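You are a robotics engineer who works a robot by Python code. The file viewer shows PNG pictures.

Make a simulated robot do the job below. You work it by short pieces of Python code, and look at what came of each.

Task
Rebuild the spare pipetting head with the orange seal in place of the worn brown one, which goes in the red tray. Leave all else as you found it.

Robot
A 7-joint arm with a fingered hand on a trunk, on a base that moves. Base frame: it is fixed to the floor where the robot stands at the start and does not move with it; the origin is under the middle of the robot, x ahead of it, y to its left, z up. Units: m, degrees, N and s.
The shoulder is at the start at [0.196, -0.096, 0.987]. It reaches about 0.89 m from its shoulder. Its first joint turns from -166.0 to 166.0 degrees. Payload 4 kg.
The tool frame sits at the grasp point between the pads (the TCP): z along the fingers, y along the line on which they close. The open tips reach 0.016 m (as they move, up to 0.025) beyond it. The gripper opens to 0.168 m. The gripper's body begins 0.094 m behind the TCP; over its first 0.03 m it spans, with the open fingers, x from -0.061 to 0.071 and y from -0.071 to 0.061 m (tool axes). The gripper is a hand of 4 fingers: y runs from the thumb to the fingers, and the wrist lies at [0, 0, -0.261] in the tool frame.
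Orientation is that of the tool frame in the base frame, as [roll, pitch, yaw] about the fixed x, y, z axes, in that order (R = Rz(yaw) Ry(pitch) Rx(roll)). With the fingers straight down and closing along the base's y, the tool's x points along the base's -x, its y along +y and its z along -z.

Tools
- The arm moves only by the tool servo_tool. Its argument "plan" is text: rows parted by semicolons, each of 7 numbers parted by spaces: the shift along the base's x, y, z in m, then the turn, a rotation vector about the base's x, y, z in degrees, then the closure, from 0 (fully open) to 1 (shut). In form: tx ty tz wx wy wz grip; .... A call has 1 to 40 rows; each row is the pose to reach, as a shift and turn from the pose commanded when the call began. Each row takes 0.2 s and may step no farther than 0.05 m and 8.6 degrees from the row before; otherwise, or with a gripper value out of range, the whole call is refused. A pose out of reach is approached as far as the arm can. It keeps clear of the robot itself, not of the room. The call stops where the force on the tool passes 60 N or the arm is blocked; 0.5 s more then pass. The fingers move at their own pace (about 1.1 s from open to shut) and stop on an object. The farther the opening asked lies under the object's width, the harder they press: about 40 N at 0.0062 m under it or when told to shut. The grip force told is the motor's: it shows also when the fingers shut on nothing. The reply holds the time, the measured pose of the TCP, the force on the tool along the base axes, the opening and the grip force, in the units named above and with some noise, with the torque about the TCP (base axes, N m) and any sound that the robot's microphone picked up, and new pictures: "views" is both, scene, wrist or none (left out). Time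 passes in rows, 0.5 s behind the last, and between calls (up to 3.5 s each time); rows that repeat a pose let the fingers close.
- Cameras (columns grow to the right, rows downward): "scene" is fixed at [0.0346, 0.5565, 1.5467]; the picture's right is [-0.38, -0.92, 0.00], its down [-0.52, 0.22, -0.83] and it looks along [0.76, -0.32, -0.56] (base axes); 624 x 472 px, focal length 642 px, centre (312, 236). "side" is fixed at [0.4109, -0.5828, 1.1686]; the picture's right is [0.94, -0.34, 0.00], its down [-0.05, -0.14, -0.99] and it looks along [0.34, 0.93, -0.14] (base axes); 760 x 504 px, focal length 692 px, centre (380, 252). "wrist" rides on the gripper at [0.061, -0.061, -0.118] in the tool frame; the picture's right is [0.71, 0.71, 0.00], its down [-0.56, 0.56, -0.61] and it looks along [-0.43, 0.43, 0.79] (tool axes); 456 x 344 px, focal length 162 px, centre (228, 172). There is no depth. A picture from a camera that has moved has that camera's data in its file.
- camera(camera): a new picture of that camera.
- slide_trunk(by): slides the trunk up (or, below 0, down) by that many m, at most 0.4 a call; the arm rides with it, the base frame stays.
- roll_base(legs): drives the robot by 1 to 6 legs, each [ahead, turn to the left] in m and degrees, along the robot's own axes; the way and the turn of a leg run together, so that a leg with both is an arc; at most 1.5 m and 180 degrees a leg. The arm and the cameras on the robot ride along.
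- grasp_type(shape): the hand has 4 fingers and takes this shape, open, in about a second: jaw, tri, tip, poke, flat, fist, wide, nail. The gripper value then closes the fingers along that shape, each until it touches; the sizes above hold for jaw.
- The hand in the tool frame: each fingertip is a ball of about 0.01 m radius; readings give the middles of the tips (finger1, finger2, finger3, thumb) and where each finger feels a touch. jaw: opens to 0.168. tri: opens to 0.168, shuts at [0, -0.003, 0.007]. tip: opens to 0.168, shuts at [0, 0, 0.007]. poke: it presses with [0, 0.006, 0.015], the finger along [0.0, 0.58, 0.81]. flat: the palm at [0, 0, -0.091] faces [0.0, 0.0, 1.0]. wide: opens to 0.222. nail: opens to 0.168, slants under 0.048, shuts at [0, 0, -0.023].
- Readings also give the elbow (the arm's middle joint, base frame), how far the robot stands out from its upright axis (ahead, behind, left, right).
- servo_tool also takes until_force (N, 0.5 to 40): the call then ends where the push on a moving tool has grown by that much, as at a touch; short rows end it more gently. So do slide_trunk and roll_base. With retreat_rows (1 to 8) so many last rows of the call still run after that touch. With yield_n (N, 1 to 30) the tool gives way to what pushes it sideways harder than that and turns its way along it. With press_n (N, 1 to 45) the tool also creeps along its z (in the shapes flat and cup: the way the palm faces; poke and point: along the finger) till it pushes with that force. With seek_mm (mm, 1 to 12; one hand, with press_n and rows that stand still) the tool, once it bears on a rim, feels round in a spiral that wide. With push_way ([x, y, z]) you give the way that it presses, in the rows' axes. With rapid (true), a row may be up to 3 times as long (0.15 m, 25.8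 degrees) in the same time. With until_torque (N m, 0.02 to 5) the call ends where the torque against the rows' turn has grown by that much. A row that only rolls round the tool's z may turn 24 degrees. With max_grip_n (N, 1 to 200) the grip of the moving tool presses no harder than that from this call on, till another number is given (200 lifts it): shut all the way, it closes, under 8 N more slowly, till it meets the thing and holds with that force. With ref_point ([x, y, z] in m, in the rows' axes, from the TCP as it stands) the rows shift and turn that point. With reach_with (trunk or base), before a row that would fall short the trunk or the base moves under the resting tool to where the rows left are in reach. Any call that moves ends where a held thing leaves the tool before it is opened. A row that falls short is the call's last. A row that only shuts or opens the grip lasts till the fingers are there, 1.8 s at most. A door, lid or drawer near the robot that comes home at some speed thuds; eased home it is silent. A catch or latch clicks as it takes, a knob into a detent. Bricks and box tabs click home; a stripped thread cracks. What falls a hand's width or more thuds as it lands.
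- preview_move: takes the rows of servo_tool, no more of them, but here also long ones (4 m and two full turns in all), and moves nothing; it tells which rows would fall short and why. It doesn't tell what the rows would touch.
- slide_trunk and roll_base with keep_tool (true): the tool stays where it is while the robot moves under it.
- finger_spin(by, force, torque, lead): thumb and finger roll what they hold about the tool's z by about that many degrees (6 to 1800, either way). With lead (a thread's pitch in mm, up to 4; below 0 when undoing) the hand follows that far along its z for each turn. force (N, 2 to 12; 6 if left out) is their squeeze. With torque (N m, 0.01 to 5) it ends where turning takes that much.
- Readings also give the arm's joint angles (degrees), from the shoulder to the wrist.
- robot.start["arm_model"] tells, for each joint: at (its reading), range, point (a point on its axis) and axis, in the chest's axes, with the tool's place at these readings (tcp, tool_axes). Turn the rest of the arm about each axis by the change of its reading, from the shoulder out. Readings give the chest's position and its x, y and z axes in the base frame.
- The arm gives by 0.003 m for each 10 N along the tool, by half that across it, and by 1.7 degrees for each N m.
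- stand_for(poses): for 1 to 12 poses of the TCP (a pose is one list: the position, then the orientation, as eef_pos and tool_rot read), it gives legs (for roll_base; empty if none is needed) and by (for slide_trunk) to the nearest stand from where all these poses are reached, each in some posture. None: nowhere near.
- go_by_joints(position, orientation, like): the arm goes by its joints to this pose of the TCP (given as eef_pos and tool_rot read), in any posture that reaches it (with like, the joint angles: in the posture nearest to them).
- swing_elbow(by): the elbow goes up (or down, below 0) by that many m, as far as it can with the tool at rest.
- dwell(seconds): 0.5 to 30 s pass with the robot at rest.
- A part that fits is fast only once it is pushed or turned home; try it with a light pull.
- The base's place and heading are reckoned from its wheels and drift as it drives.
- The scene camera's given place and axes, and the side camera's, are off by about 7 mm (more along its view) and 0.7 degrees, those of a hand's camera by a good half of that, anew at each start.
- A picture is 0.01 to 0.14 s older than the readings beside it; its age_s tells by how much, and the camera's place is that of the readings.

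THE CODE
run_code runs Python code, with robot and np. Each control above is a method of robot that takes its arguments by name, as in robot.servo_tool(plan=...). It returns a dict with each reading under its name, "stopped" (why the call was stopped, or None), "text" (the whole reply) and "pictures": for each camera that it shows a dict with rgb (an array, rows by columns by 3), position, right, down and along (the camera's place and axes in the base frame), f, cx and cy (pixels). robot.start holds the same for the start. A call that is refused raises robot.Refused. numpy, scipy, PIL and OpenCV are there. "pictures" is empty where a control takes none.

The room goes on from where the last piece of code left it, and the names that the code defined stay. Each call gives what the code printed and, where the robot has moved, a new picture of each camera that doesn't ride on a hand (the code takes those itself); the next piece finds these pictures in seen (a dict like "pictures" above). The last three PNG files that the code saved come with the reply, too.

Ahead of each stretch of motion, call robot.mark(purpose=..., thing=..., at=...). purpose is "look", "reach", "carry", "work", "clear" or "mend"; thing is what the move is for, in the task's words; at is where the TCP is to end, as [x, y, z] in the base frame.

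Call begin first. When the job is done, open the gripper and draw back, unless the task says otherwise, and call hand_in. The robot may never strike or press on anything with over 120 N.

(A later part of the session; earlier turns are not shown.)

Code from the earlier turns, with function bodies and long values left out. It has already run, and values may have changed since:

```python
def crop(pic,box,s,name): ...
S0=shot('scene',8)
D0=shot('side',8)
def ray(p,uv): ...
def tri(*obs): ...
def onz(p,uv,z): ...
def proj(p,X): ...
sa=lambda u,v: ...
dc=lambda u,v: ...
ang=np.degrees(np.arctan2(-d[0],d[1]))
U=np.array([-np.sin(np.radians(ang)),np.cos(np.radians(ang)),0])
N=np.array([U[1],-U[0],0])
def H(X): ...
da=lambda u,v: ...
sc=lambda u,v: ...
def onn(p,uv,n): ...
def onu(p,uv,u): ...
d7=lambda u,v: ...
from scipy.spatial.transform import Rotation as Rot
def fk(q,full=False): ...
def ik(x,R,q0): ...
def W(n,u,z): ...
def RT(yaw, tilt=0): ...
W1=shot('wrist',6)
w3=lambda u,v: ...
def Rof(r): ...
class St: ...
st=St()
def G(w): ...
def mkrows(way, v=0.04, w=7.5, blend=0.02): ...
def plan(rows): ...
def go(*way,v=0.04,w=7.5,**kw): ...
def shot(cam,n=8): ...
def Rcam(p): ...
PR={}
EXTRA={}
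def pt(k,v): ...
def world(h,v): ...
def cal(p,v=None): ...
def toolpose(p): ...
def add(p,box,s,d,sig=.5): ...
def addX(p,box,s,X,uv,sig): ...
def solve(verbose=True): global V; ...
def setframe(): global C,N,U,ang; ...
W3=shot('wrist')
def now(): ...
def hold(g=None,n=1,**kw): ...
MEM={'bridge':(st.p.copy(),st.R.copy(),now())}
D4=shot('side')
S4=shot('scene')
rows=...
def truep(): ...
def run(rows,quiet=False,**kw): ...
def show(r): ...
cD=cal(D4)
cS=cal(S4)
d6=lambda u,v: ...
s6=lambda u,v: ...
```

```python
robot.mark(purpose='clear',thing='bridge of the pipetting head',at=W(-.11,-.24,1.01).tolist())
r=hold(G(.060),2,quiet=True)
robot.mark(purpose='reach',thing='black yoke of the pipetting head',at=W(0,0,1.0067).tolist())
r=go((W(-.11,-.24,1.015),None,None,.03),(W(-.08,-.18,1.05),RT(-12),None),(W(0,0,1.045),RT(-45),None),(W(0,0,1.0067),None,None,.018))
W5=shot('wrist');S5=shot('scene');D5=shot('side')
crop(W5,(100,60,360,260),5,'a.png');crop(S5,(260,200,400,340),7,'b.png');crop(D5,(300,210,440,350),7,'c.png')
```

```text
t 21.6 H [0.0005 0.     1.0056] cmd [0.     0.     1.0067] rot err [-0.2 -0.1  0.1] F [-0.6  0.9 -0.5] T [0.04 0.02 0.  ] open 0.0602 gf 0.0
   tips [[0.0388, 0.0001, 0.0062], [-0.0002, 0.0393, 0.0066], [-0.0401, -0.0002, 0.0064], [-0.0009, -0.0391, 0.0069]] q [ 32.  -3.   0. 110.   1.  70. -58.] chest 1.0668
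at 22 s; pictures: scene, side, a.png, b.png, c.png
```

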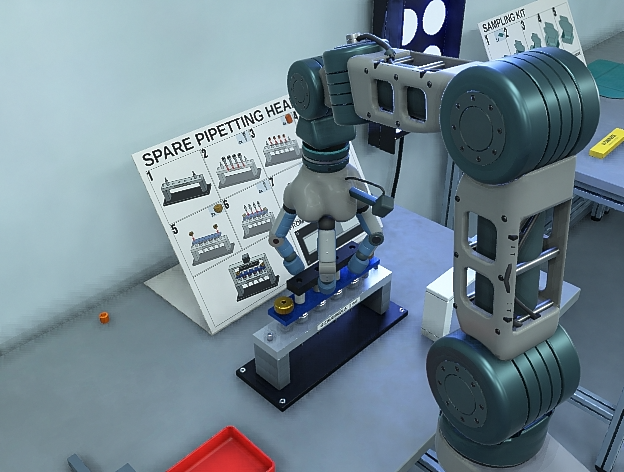

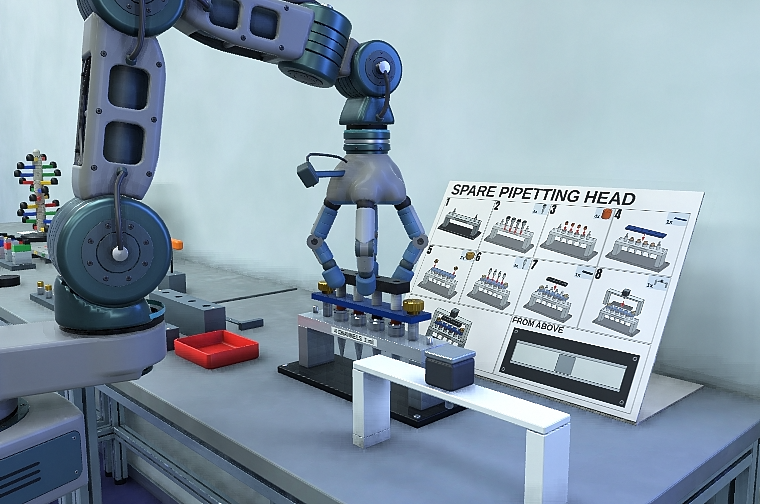

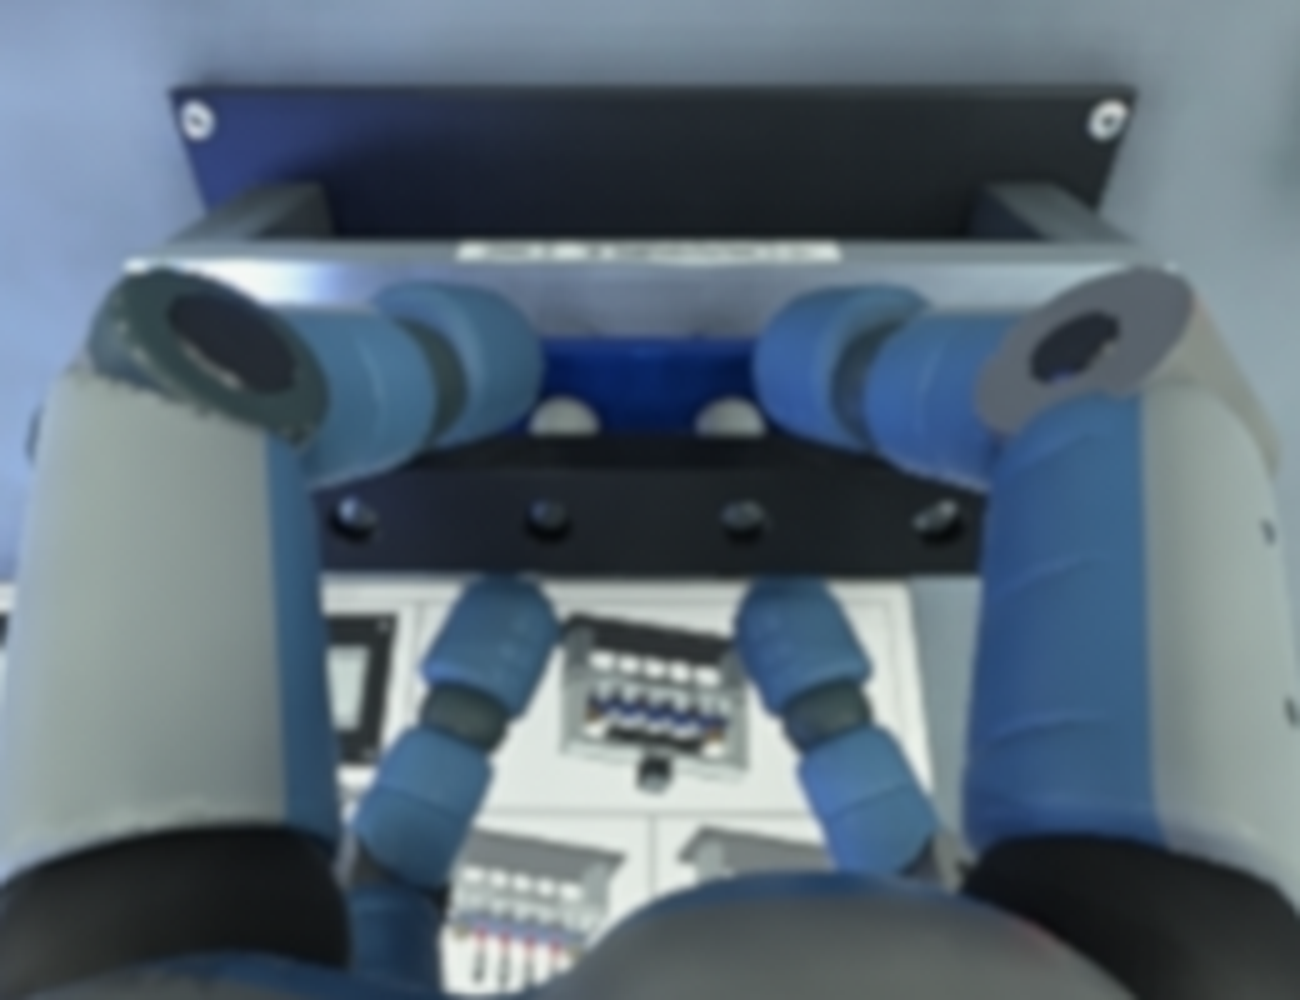

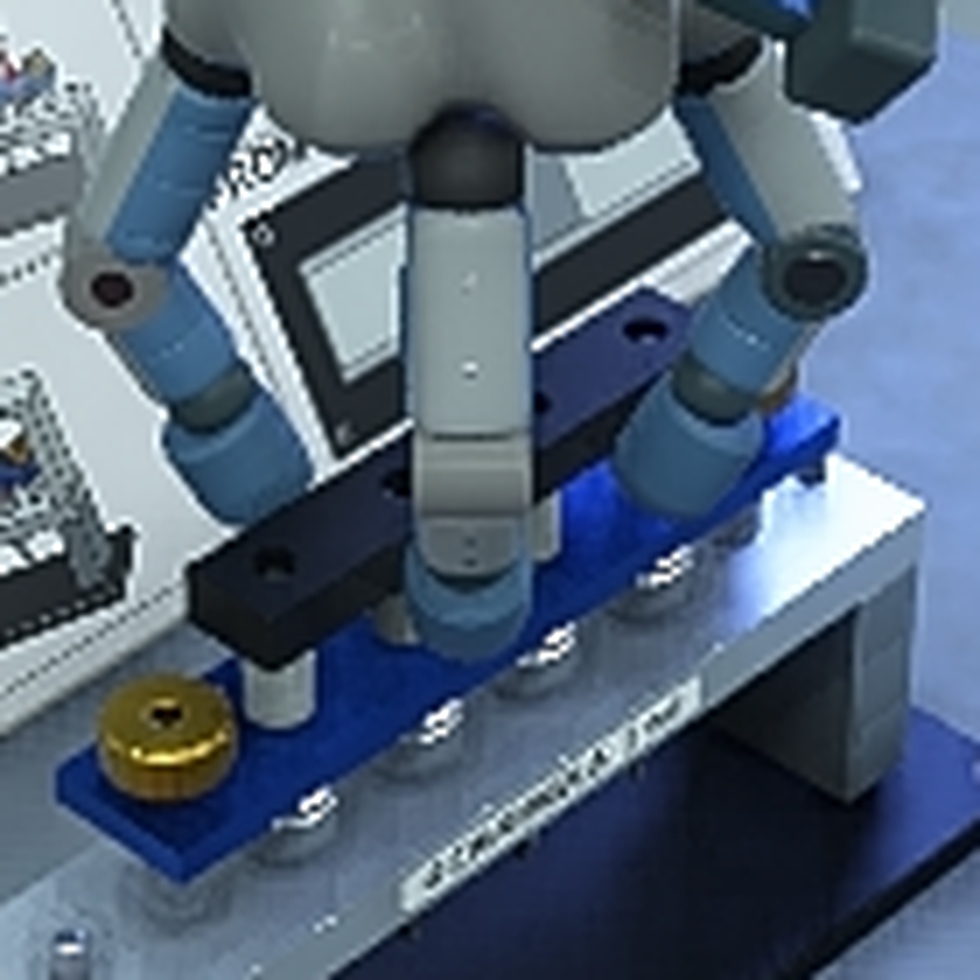

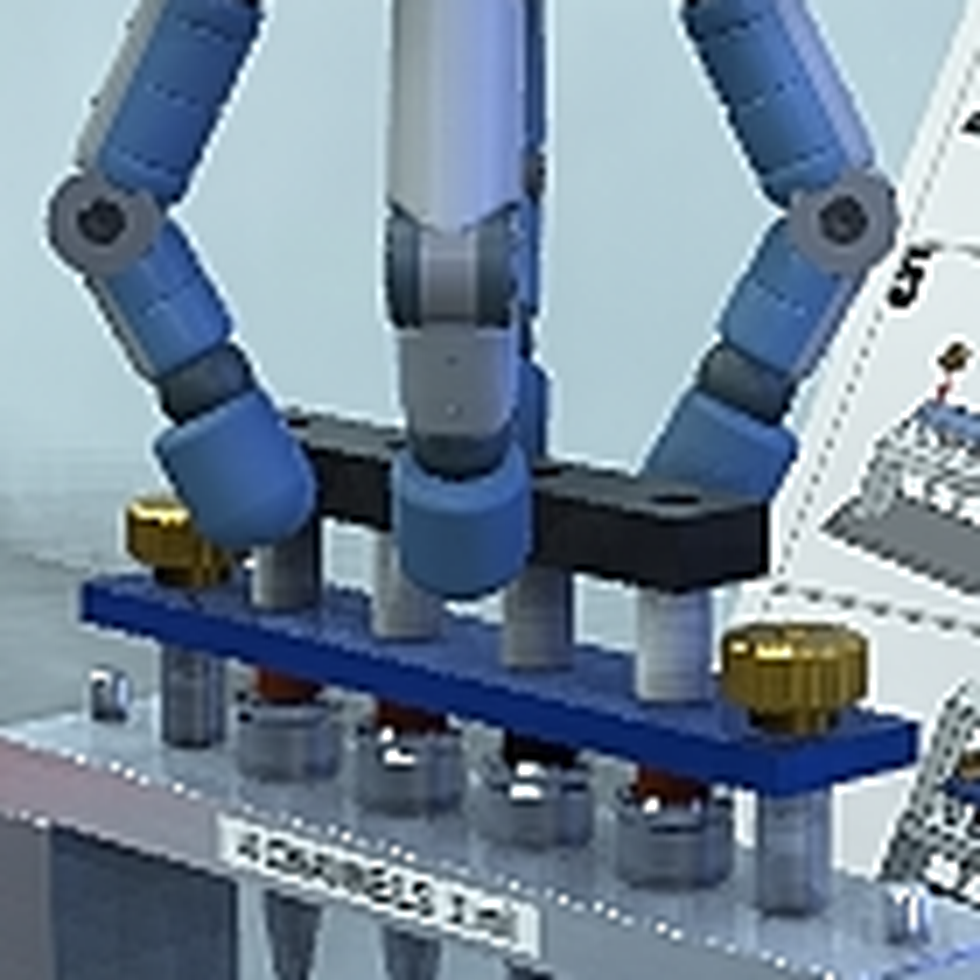

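```python
add(W5,(100,60),5,dict(screwFR=(197,120),screwFL=(1108,120),y4=(354,520),y3=(549,520),y2=(744,520),y1=(939,521)),.4)
add(S5,(260,200),7,dict(nutL=(166,715)))
solve(False);print(H([V['cx'],V['cy'],0]),V['ang']-ang,V['nu'],V['zy'],now())
robot.mark(purpose='reach',thing='black yoke of the pipetting head',at=W(0,0,1.0067).tolist())
r=hold(1.0,4,max_grip_n=20)
MEM['yoke']=(st.p.copy(),st.R.copy(),now())
W6=shot('wrist');D6=shot('side')
crop(W6,(100,60,360,260),5,'a.png');crop(D6,(300,210,440,350),7,'c.png')
```

```text
[-0.0006  0.0003  0.    ] 0.055846946828427946 0.08364523520360563 1.0038692003674066 (array([0.0005, 0.    , 1.0056]), array([-0.22, -0.13,  0.15]))
t 23.2 H [ 0.0002 -0.      1.0053] cmd [0.     0.     1.0067] rot err [-0.2 -0.1  0.2] F [-0.6  0.4  0.9] T [ 0.03 -0.01  0.02] open 0.0359 gf 19.8
   tips [[0.0261, 0.0006, 0.0064], [0.0002, 0.0254, 0.0056], [-0.0272, -0.0005, 0.0056], [-0.0002, -0.0253, 0.0057]] q [ 32.  -3.   0. 110.   1.  70. -58.] chest 1.0668
   > mean force: [0.04, -0.31, -0.1]
   > touch: [[0.0208, 0.0052, 0.0061], [0.004, 0.0208, 0.0061], [-0.0214, -0.0052, 0.0061], [-0.0044, -0.0205, 0.0055]]
at 23 s; pictures: scene, side, a.png, c.png
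```

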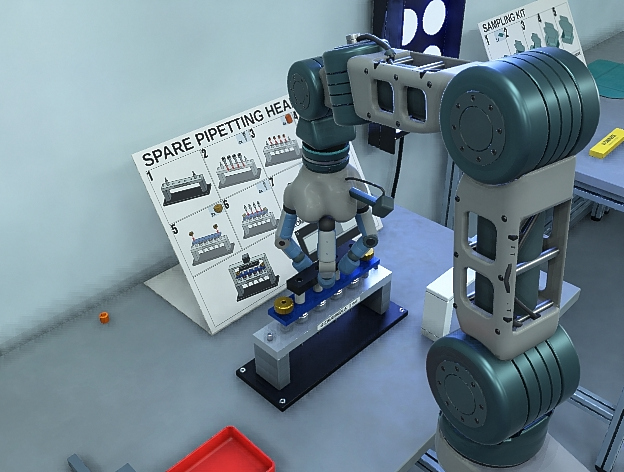

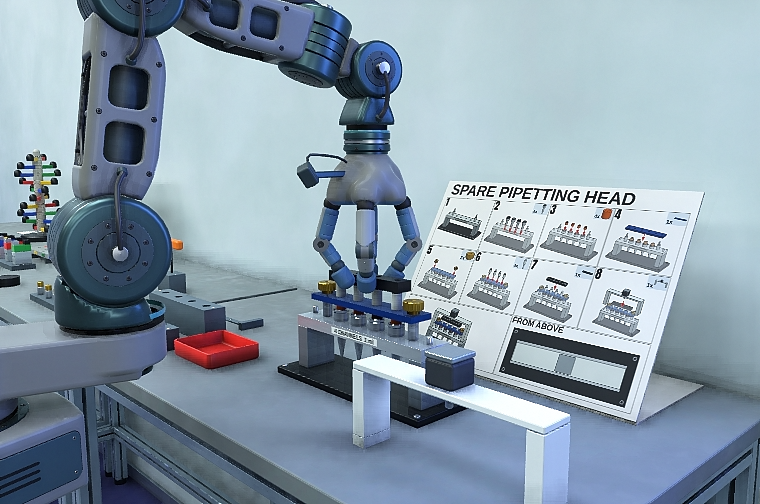

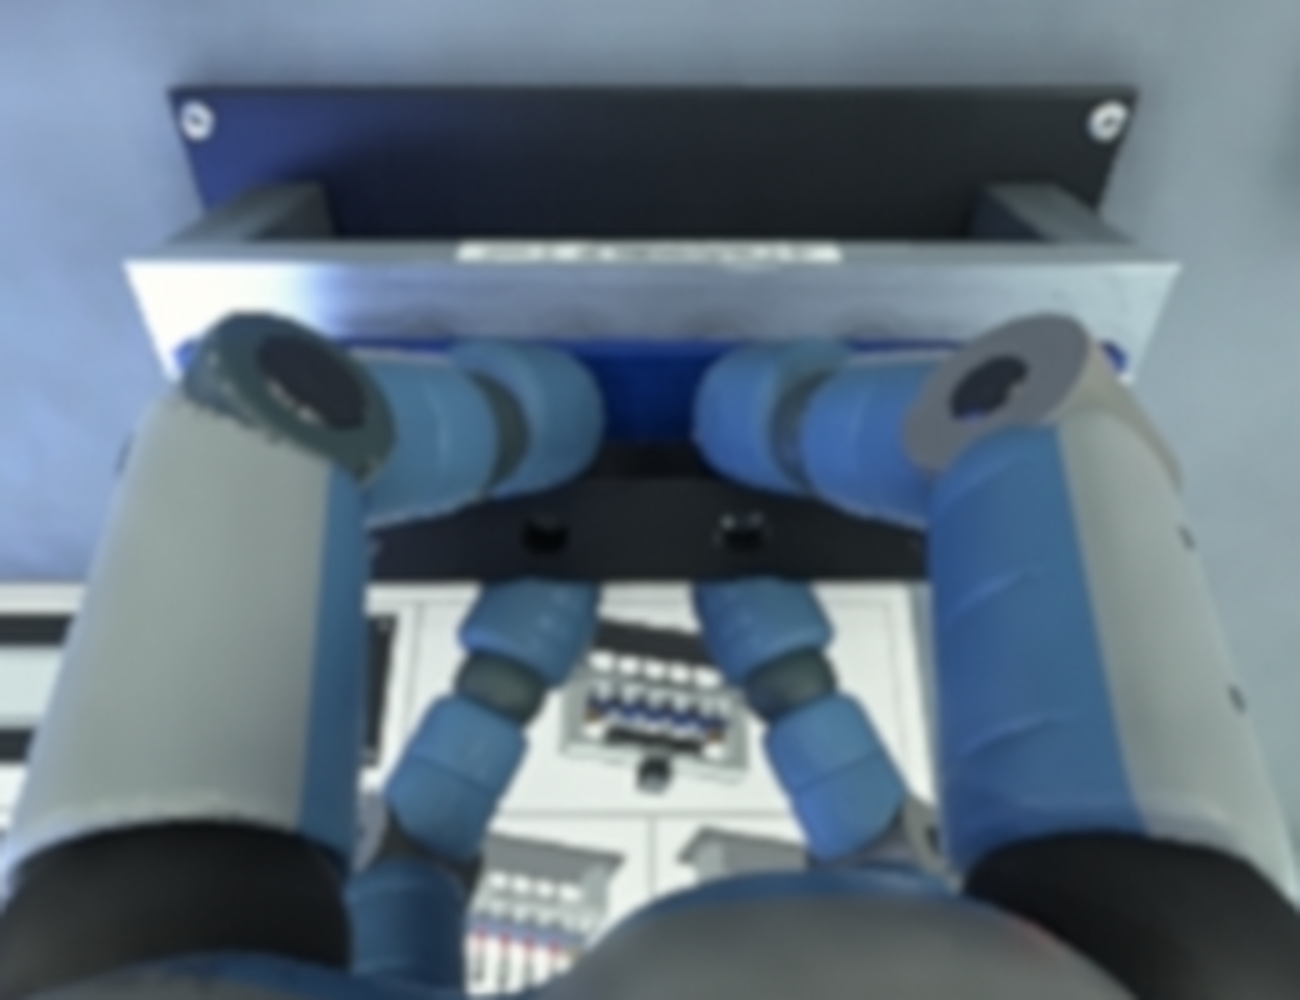

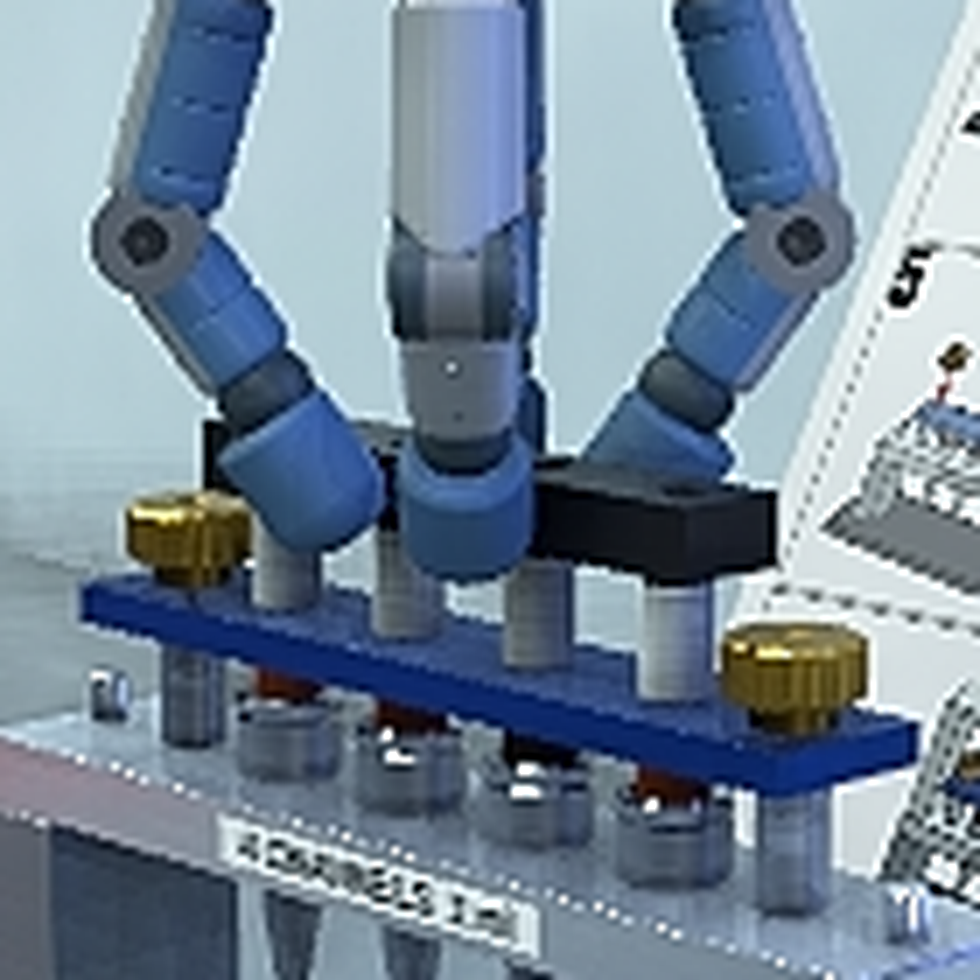

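```python
robot.mark(purpose='carry',thing='black yoke of the pipetting head',at=W(0,0,1.035).tolist())
r=go((W(0,0,1.035),None,None,.005),until_force=12)
W7=shot('wrist');D7=shot('side');S7=shot('scene')
crop(W7,(100,60,360,260),5,'a.png');crop(D7,(300,210,440,350),7,'c.png');crop(S7,(260,200,400,340),7,'b.png')
```

```text
t 24.9 H [0.0001 0.0003 1.0325] cmd [0.    0.    1.035] rot err [-0.2 -0.2  0.3] F [ 0.6 -0.2 -0.3] T [-0.02  0.02 -0.02] open 0.0359 gf 20.2
   tips [[0.0261, 0.0006, 0.0064], [0.0002, 0.0254, 0.0056], [-0.0272, -0.0005, 0.0056], [-0.0002, -0.0253, 0.0057]] q [ 32.  -3.  -1. 105.   1.  76. -58.] chest 1.0668
   > touch: [[0.0214, 0.0055, 0.0063], [0.0039, 0.0203, 0.0055], [-0.0218, -0.0051, 0.0064], [-0.0032, -0.021, 0.0057]]
at 25 s; pictures: scene, side, a.png, c.png, b.png
```

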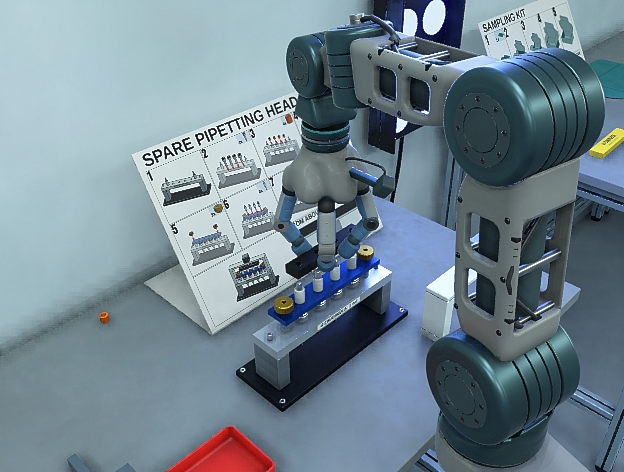

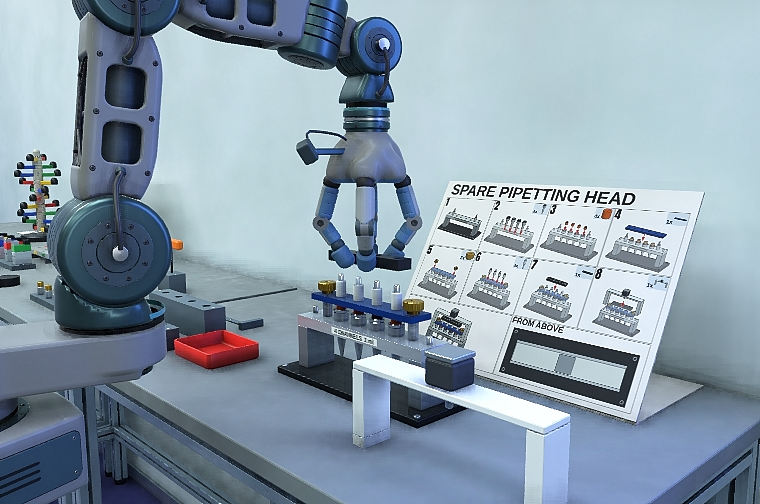

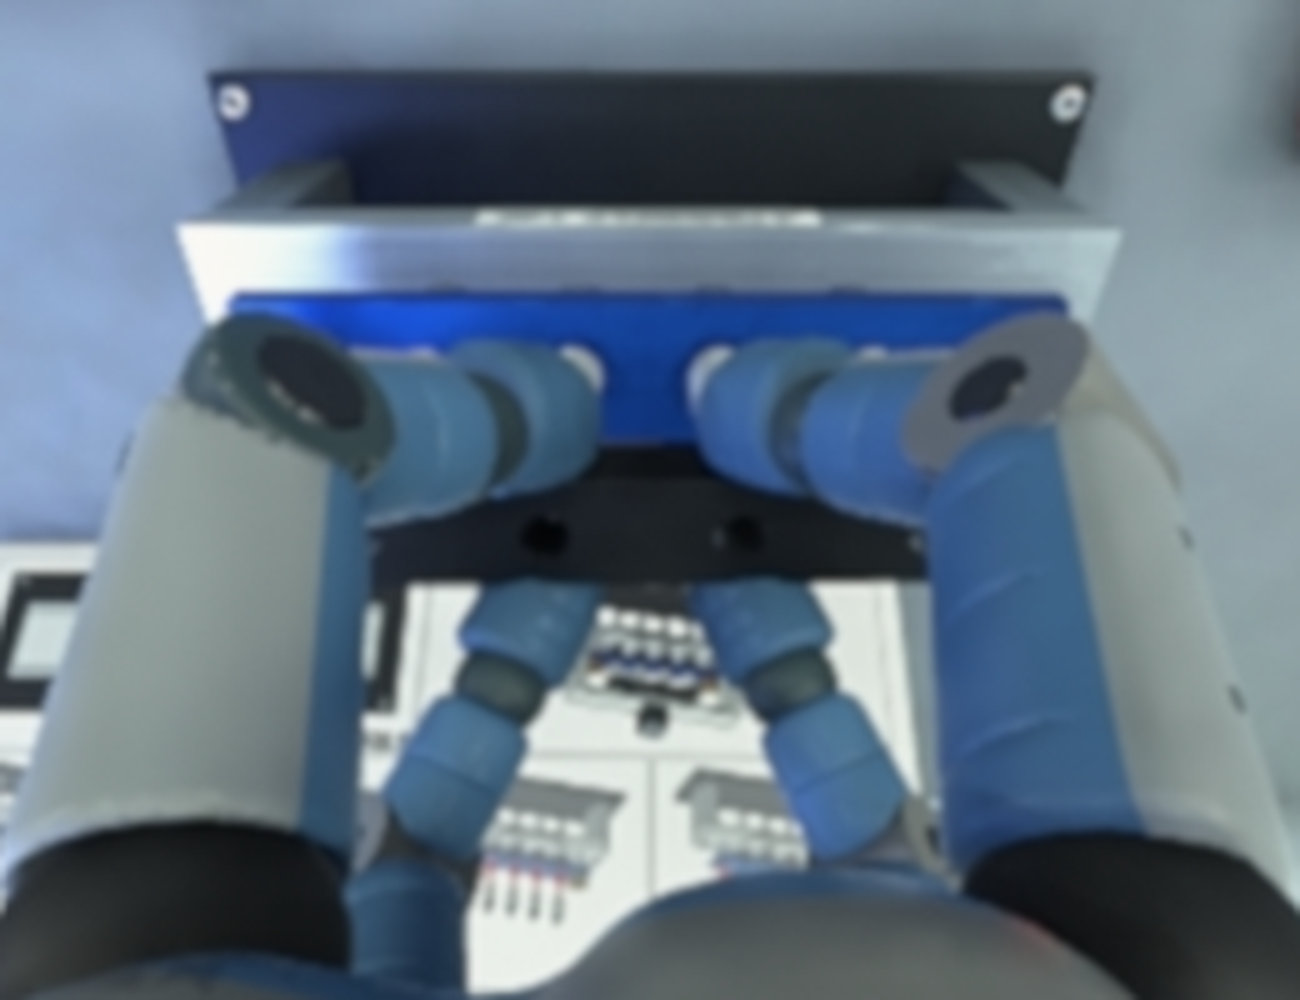

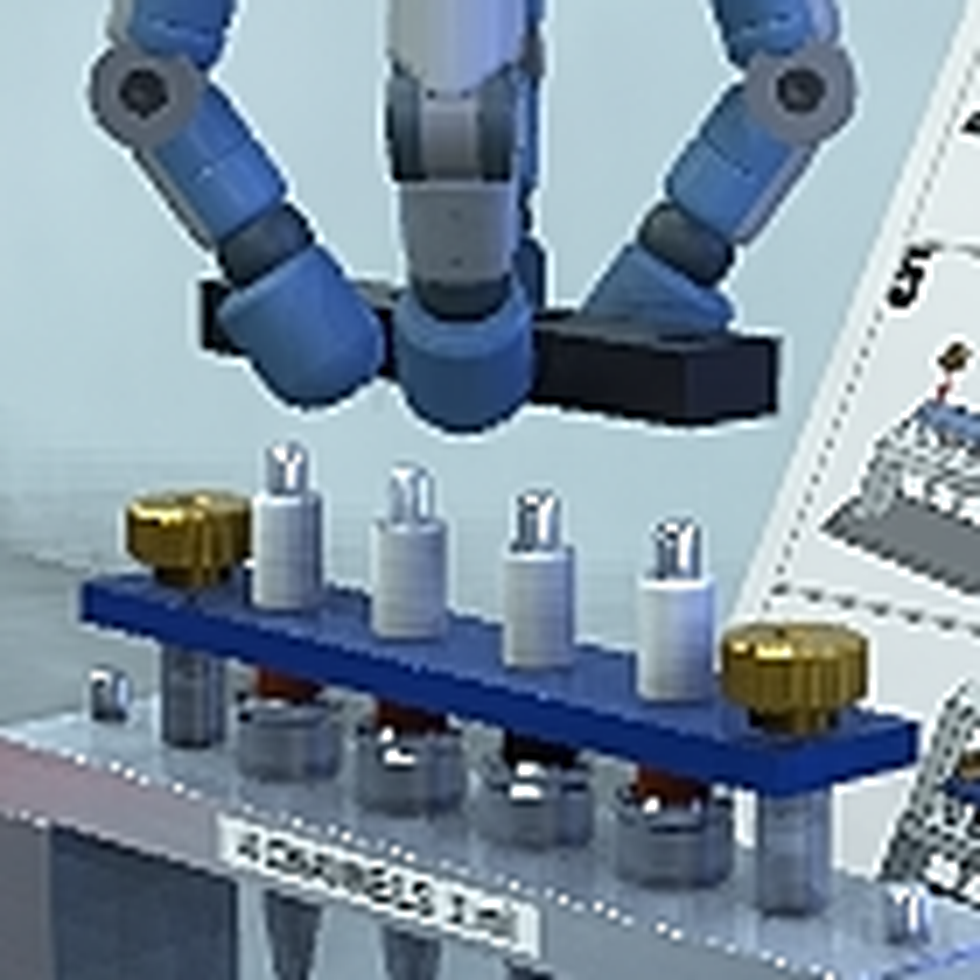

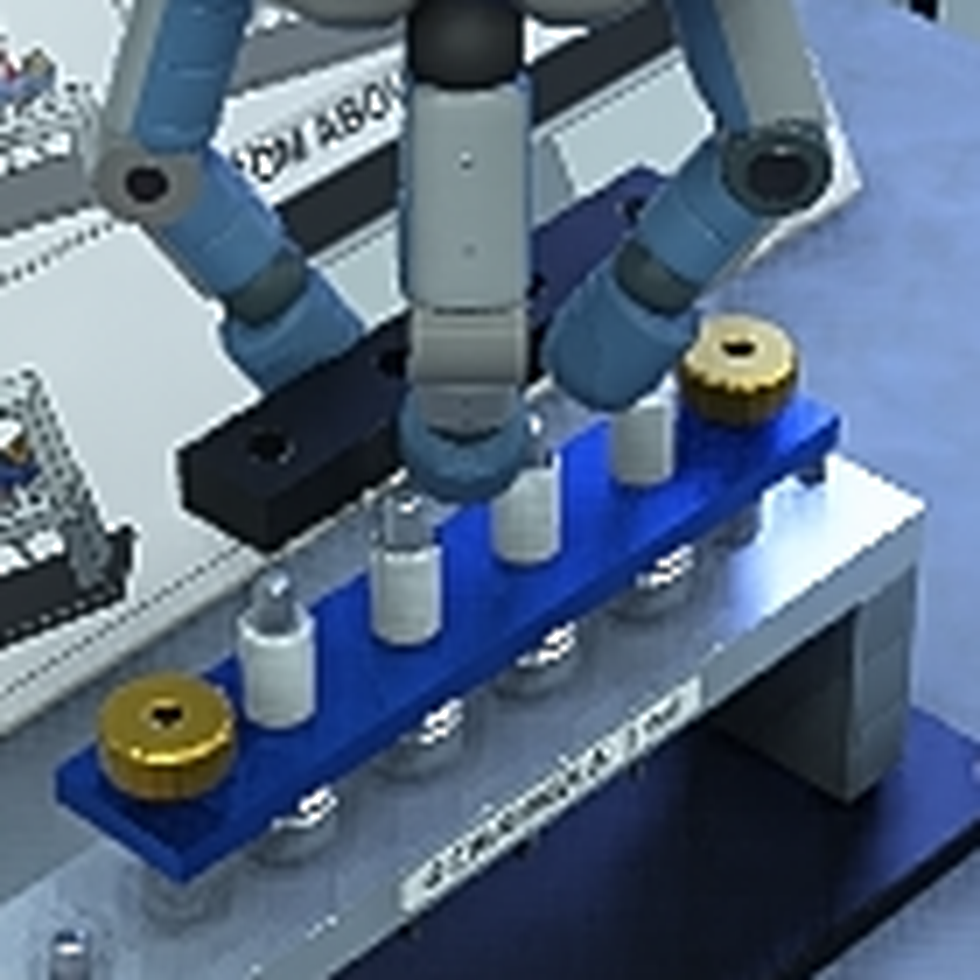

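```python
add(W7,(100,60),5,dict(screwFR=(233,102),screwFL=(1068,102),beamFR=(177,226),beamFL=(1121,231)),.4)
add(S7,(260,200),7,dict(nutR=(738,348)))
robot.mark(purpose='carry',thing='black yoke of the pipetting head',at=W(.05,.25,.866).tolist())
r=go((W(.01,.05,1.045),None,None,.03),(W(.04,.2,1.03),None,None),(W(.05,.25,.96),None,None),(W(.05,.25,.876),None,None,.03))
W8=shot('wrist')
r=go((W(.05,.25,.860),None,None,.002),until_force=3)
W9=shot('wrist');S9=shot('scene')
crop(W8,(0,0,456,344),3,'a.png');crop(S9,(80,300,260,472),5,'b.png')
```

```text
t 27.8 H [0.0506 0.2536 0.8732] cmd [0.05  0.25  0.876] rot err [-0.2 -0.1  0.2] F [-0.4 -0.1  0.9] T [ 0.01  0.01 -0.01] open 0.0359 gf 20.0
   tips [[0.0261, 0.0006, 0.0064], [0.0002, 0.0254, 0.0056], [-0.0258, -0.0001, 0.0055], [-0.0002, -0.0253, 0.0057]] q [  8.  -8.  23. 108.   0.  49. -28.] chest 1.0668
   > touch: [[0.0206, 0.0042, 0.0063], [0.0047, 0.0213, 0.0054], [-0.0218, -0.0049, 0.0057], [-0.004, -0.0212, 0.0061]]
t 29.5 H [0.051  0.2513 0.8676] cmd [0.05   0.25   0.8676] rot err [-0.2 -0.1  0.3] F [-0.1 -0.7  0.4] T [-0.01  0.04 -0.02] open 0.0359 gf 20.3
   tips [[0.0261, 0.0006, 0.0064], [0.0002, 0.0254, 0.0056], [-0.0258, -0.0001, 0.0055], [-0.0002, -0.0253, 0.0057]] q [  8.  -8.  24. 108.   0.  48. -28.] chest 1.0668
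   > touch: [[0.0224, 0.0048, 0.0069], [0.0039, 0.0214, 0.0061], [-0.0218, -0.0045, 0.006], [-0.0041, -0.0209, 0.0053]]
   > stopped in row 6: the force on the tool changed by as much as was asked; the commanded pose now lies on the row's line, as far along as the tool got
at 29 s; pictures: scene, side, a.png, b.png
```

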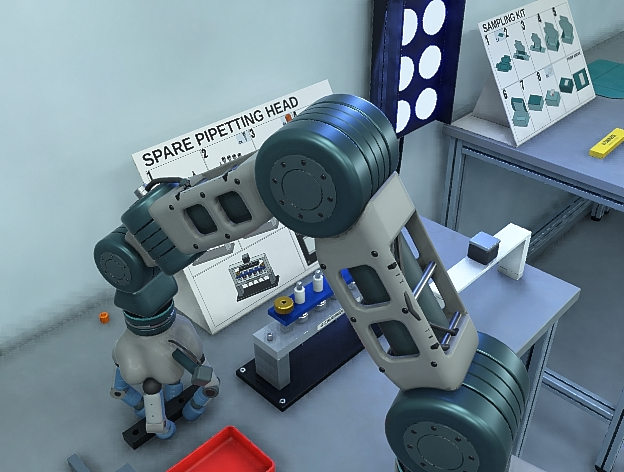

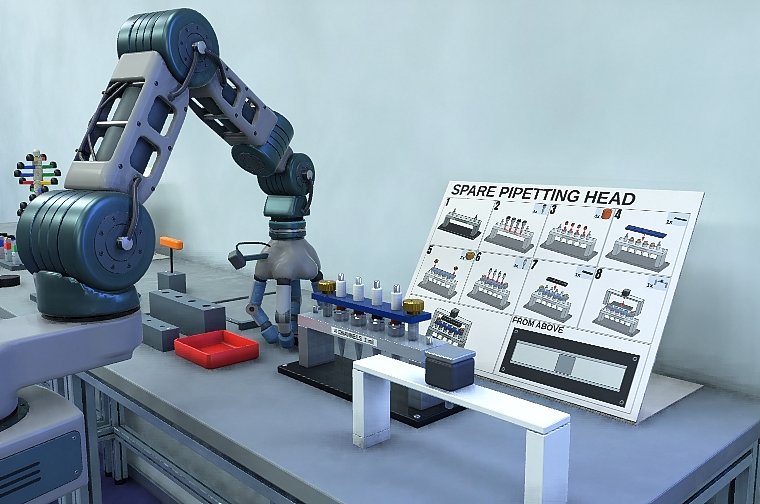

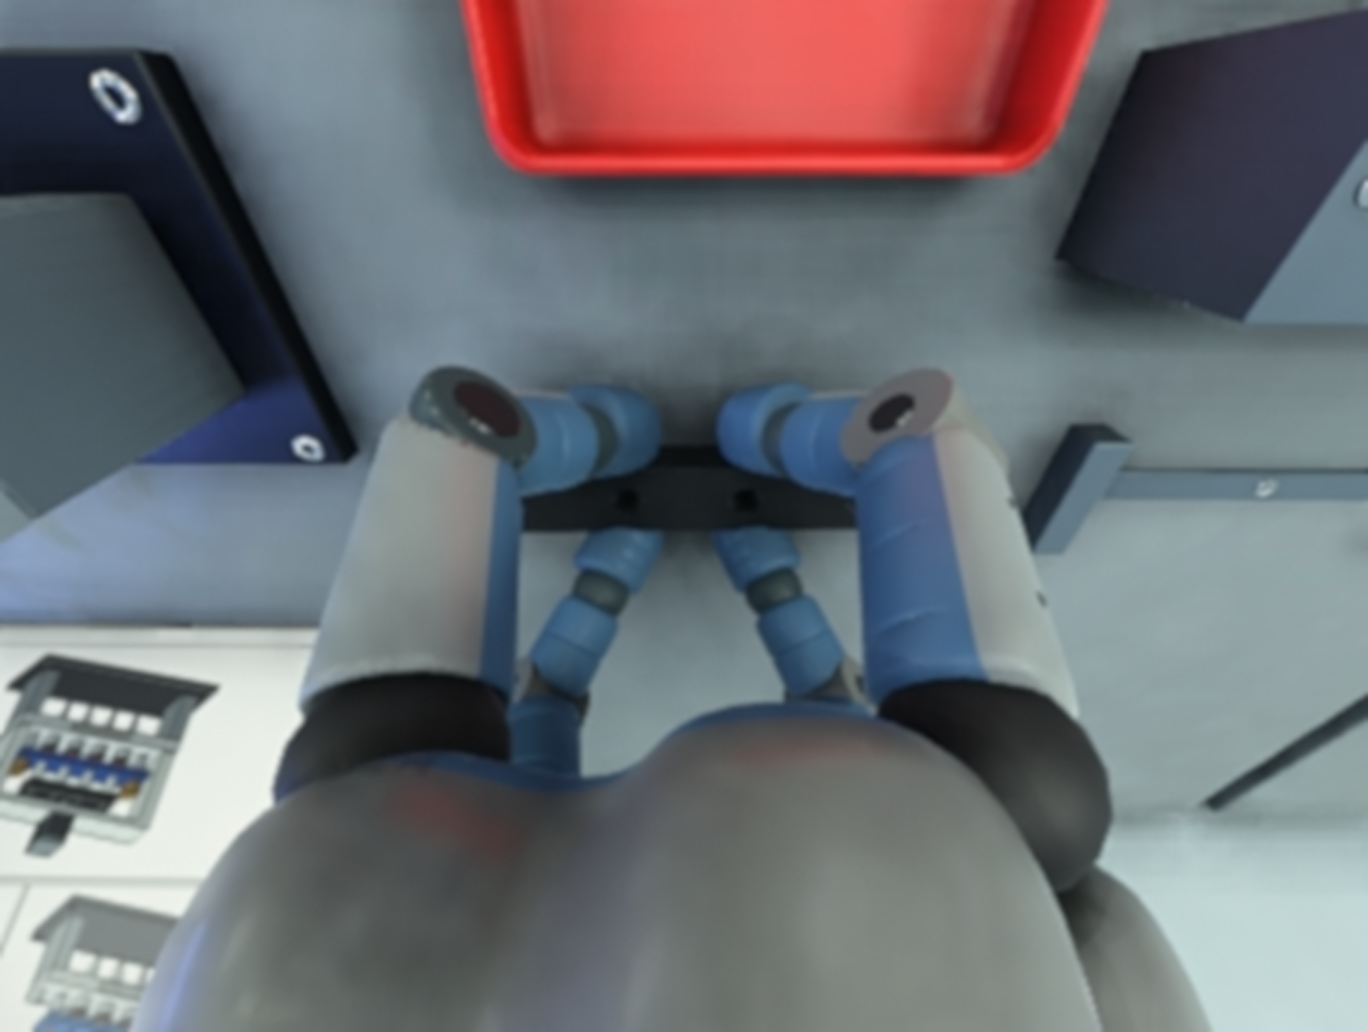

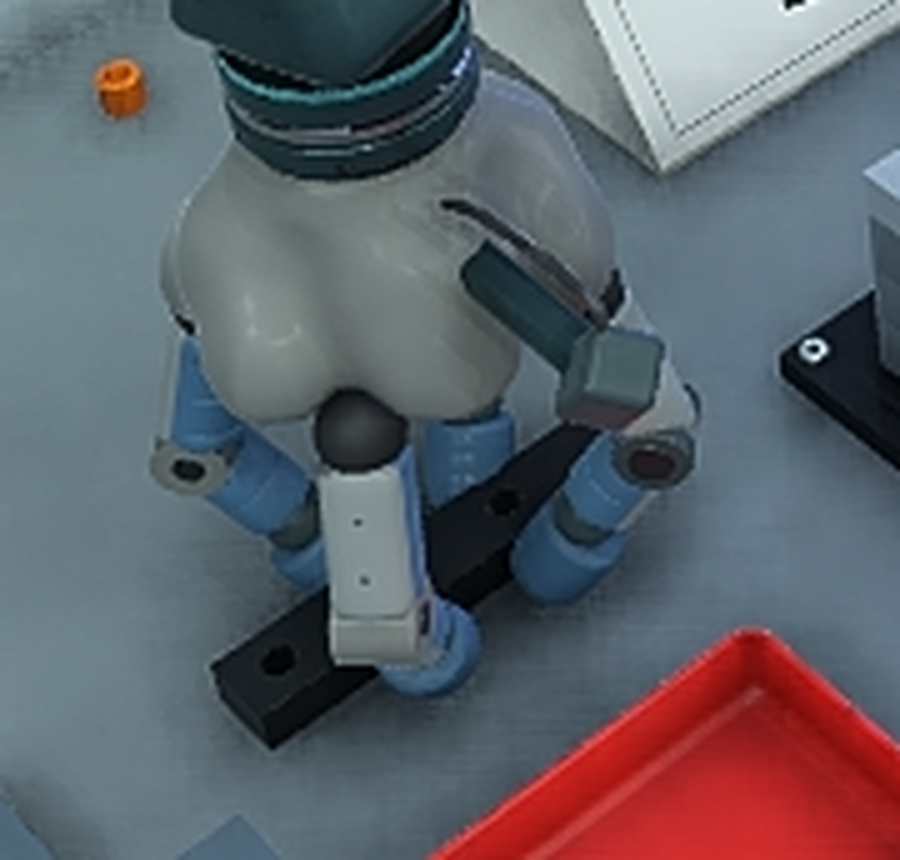

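```python
import cv2
def blob(p,uv,rad,dark=False,thr=.5):
    g=p['rgb'].astype(float).mean(2);g=-g if dark else g
    uv=np.array(uv,float);yy,xx=np.mgrid[:g.shape[0],:g.shape[1]]+.5
    for _ in range(4):
        d=np.hypot(xx-uv[0],yy-uv[1]);m=d<rad;bg=np.median(g[(d>=rad)&(d<rad+1.5)]);w=np.clip(g-bg-(g[m].max()-bg)*thr*.5,0,None)*m
        uv=np.array([(w*xx).sum(),(w*yy).sum()])/w.sum()
    return uv
for nm,p in dict(W8=W8,W9=W9).items():
    c=cal(p)
    for k,rad in(('screwFL',12),('screwBL',7)):
        pr=proj(c,world(pt(k,V),V));uv=blob(p,pr,rad);print(nm,k,pr,uv,H(onz(c,uv,V['zs'])),H(toolpose(p)[0]))
print(H(r['eef_pos']),now())
crop(W9,(0,0,456,344),3,'a.png')
```

```text
W8 screwFL [36.4455 32.8629] [38.597 31.568] [-0.0432  0.1343  0.8605] [0.0506 0.2536 0.8732]
W8 screwBL [101.0046 149.5238] [102.3607 149.1535] [0.0408 0.134  0.8605] [0.0506 0.2536 0.8732]
W9 screwFL [30.6044 30.9543] [30.1092 29.6898] [-0.0431  0.1326  0.8605] [0.051  0.2513 0.8676]
W9 screwBL [ 99.2677 152.1113] [ 99.0439 152.1861] [0.0413 0.1323 0.8605] [0.051  0.2513 0.8676]
[0.0502 0.2504 0.8686] (array([0.051 , 0.2513, 0.8676]), array([-0.16, -0.1 ,  0.28]))
at 29 s; pictures: a.png
```

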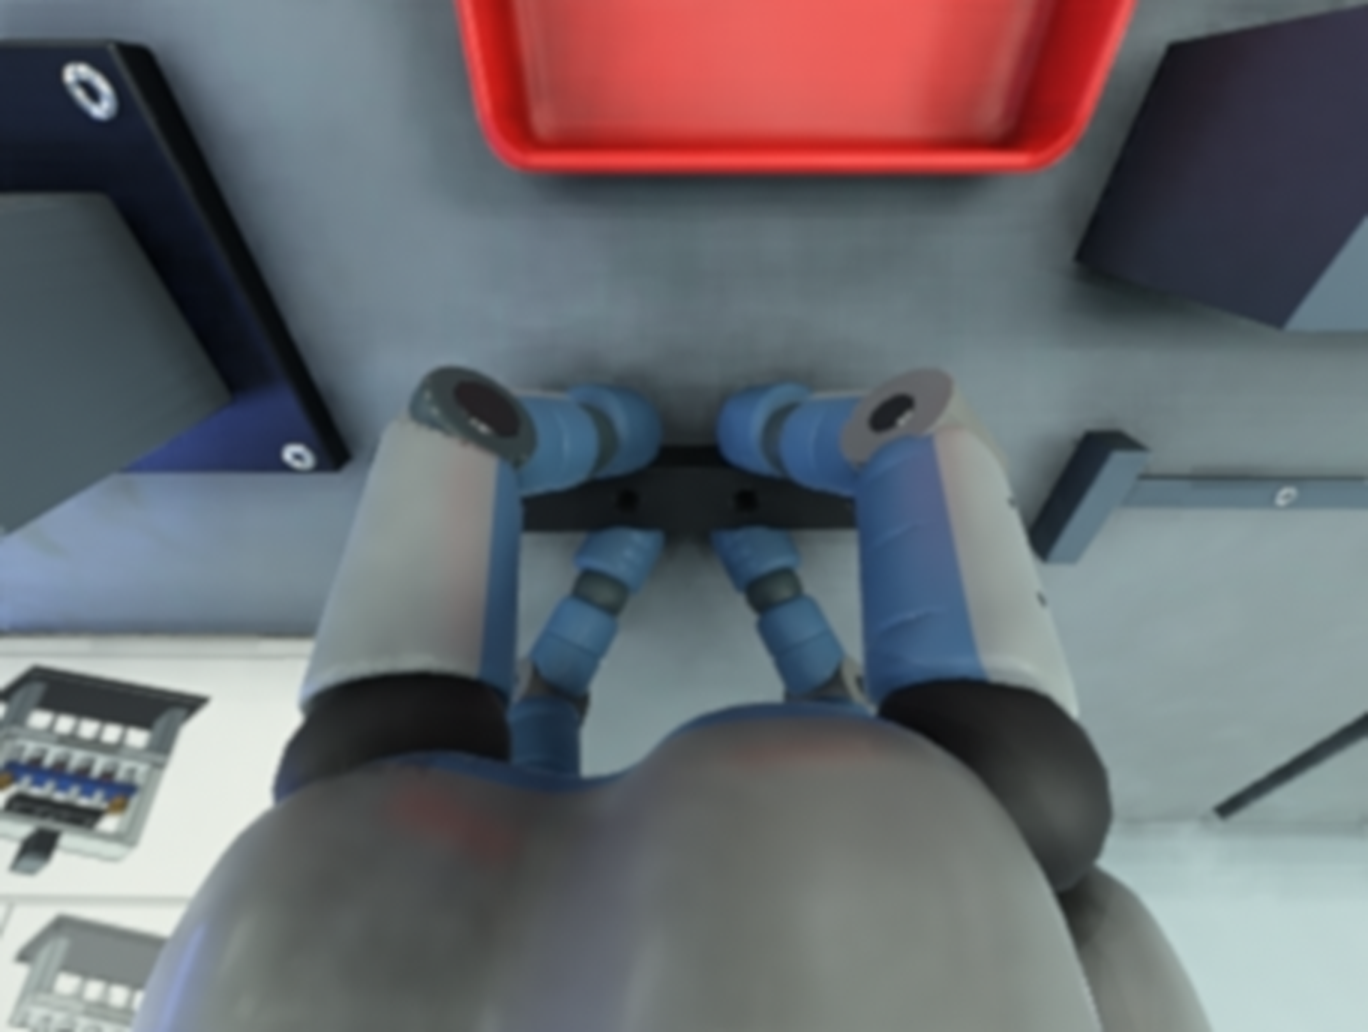

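```python
MEM['yoke_park']=(st.p.copy(),st.R.copy(),now())
robot.mark(purpose='clear',thing='black yoke of the pipetting head',at=W(.05,.25,.92).tolist())
r=run([(st.p+[0,0,.0005],st.R,G(.045)),(st.p+[0,0,.001],st.R,G(.058))],quiet=True)
robot.mark(purpose='reach',thing='first plunger',at=W(0,.054,1.05).tolist())
r=go((W(.05,.25,.93),None,None,.03),(W(.035,.21,1.03),RT(-70),None),(W(0,.054,1.05),RT(-90),None))
r=robot.grasp_type(shape='tip');st.g=0.;show(r)
W10=shot('wrist');S10=shot('scene');D10=shot('side')
crop(W10,(0,0,456,344),3,'a.png');crop(S10,(80,300,260,472),5,'b.png')
```

```text
t 34.0 H [0.0009 0.0558 1.0498] cmd [0.    0.054 1.05 ] rot err [ 0.1  0.  -0.1] F [-0.7 -0.3 -0.5] T [ 0.02 -0.03 -0.01] open 0.0578 gf 0.1
   tips [[0.0375, 0.0003, 0.0071], [0.0006, 0.0384, 0.0071], [-0.0379, 0.0003, 0.0064], [0.0004, -0.0395, 0.0066]] q [ 20.   7.  -3. 104.  -1.  79.  -8.] chest 1.0668
t 34.9 H [-0.0012  0.056   1.0509] cmd [0.    0.054 1.05 ] rot err [ 0.   0.1 -0.1] F [ 0.2  0.1 -0.3] T [0.   0.01 0.  ] open 0.1668 gf 0.0
   tips [[0.1167, 0.0, -0.0065], [-0.0005, 0.0919, 0.007], [-0.117, 0.0004, -0.0062], [0.0002, -0.0927, 0.0069]] q [ 20.   6.  -3. 104.  -1.  79.  -8.] chest 1.0668
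at 35 s; pictures: scene, side, a.png, b.png
```

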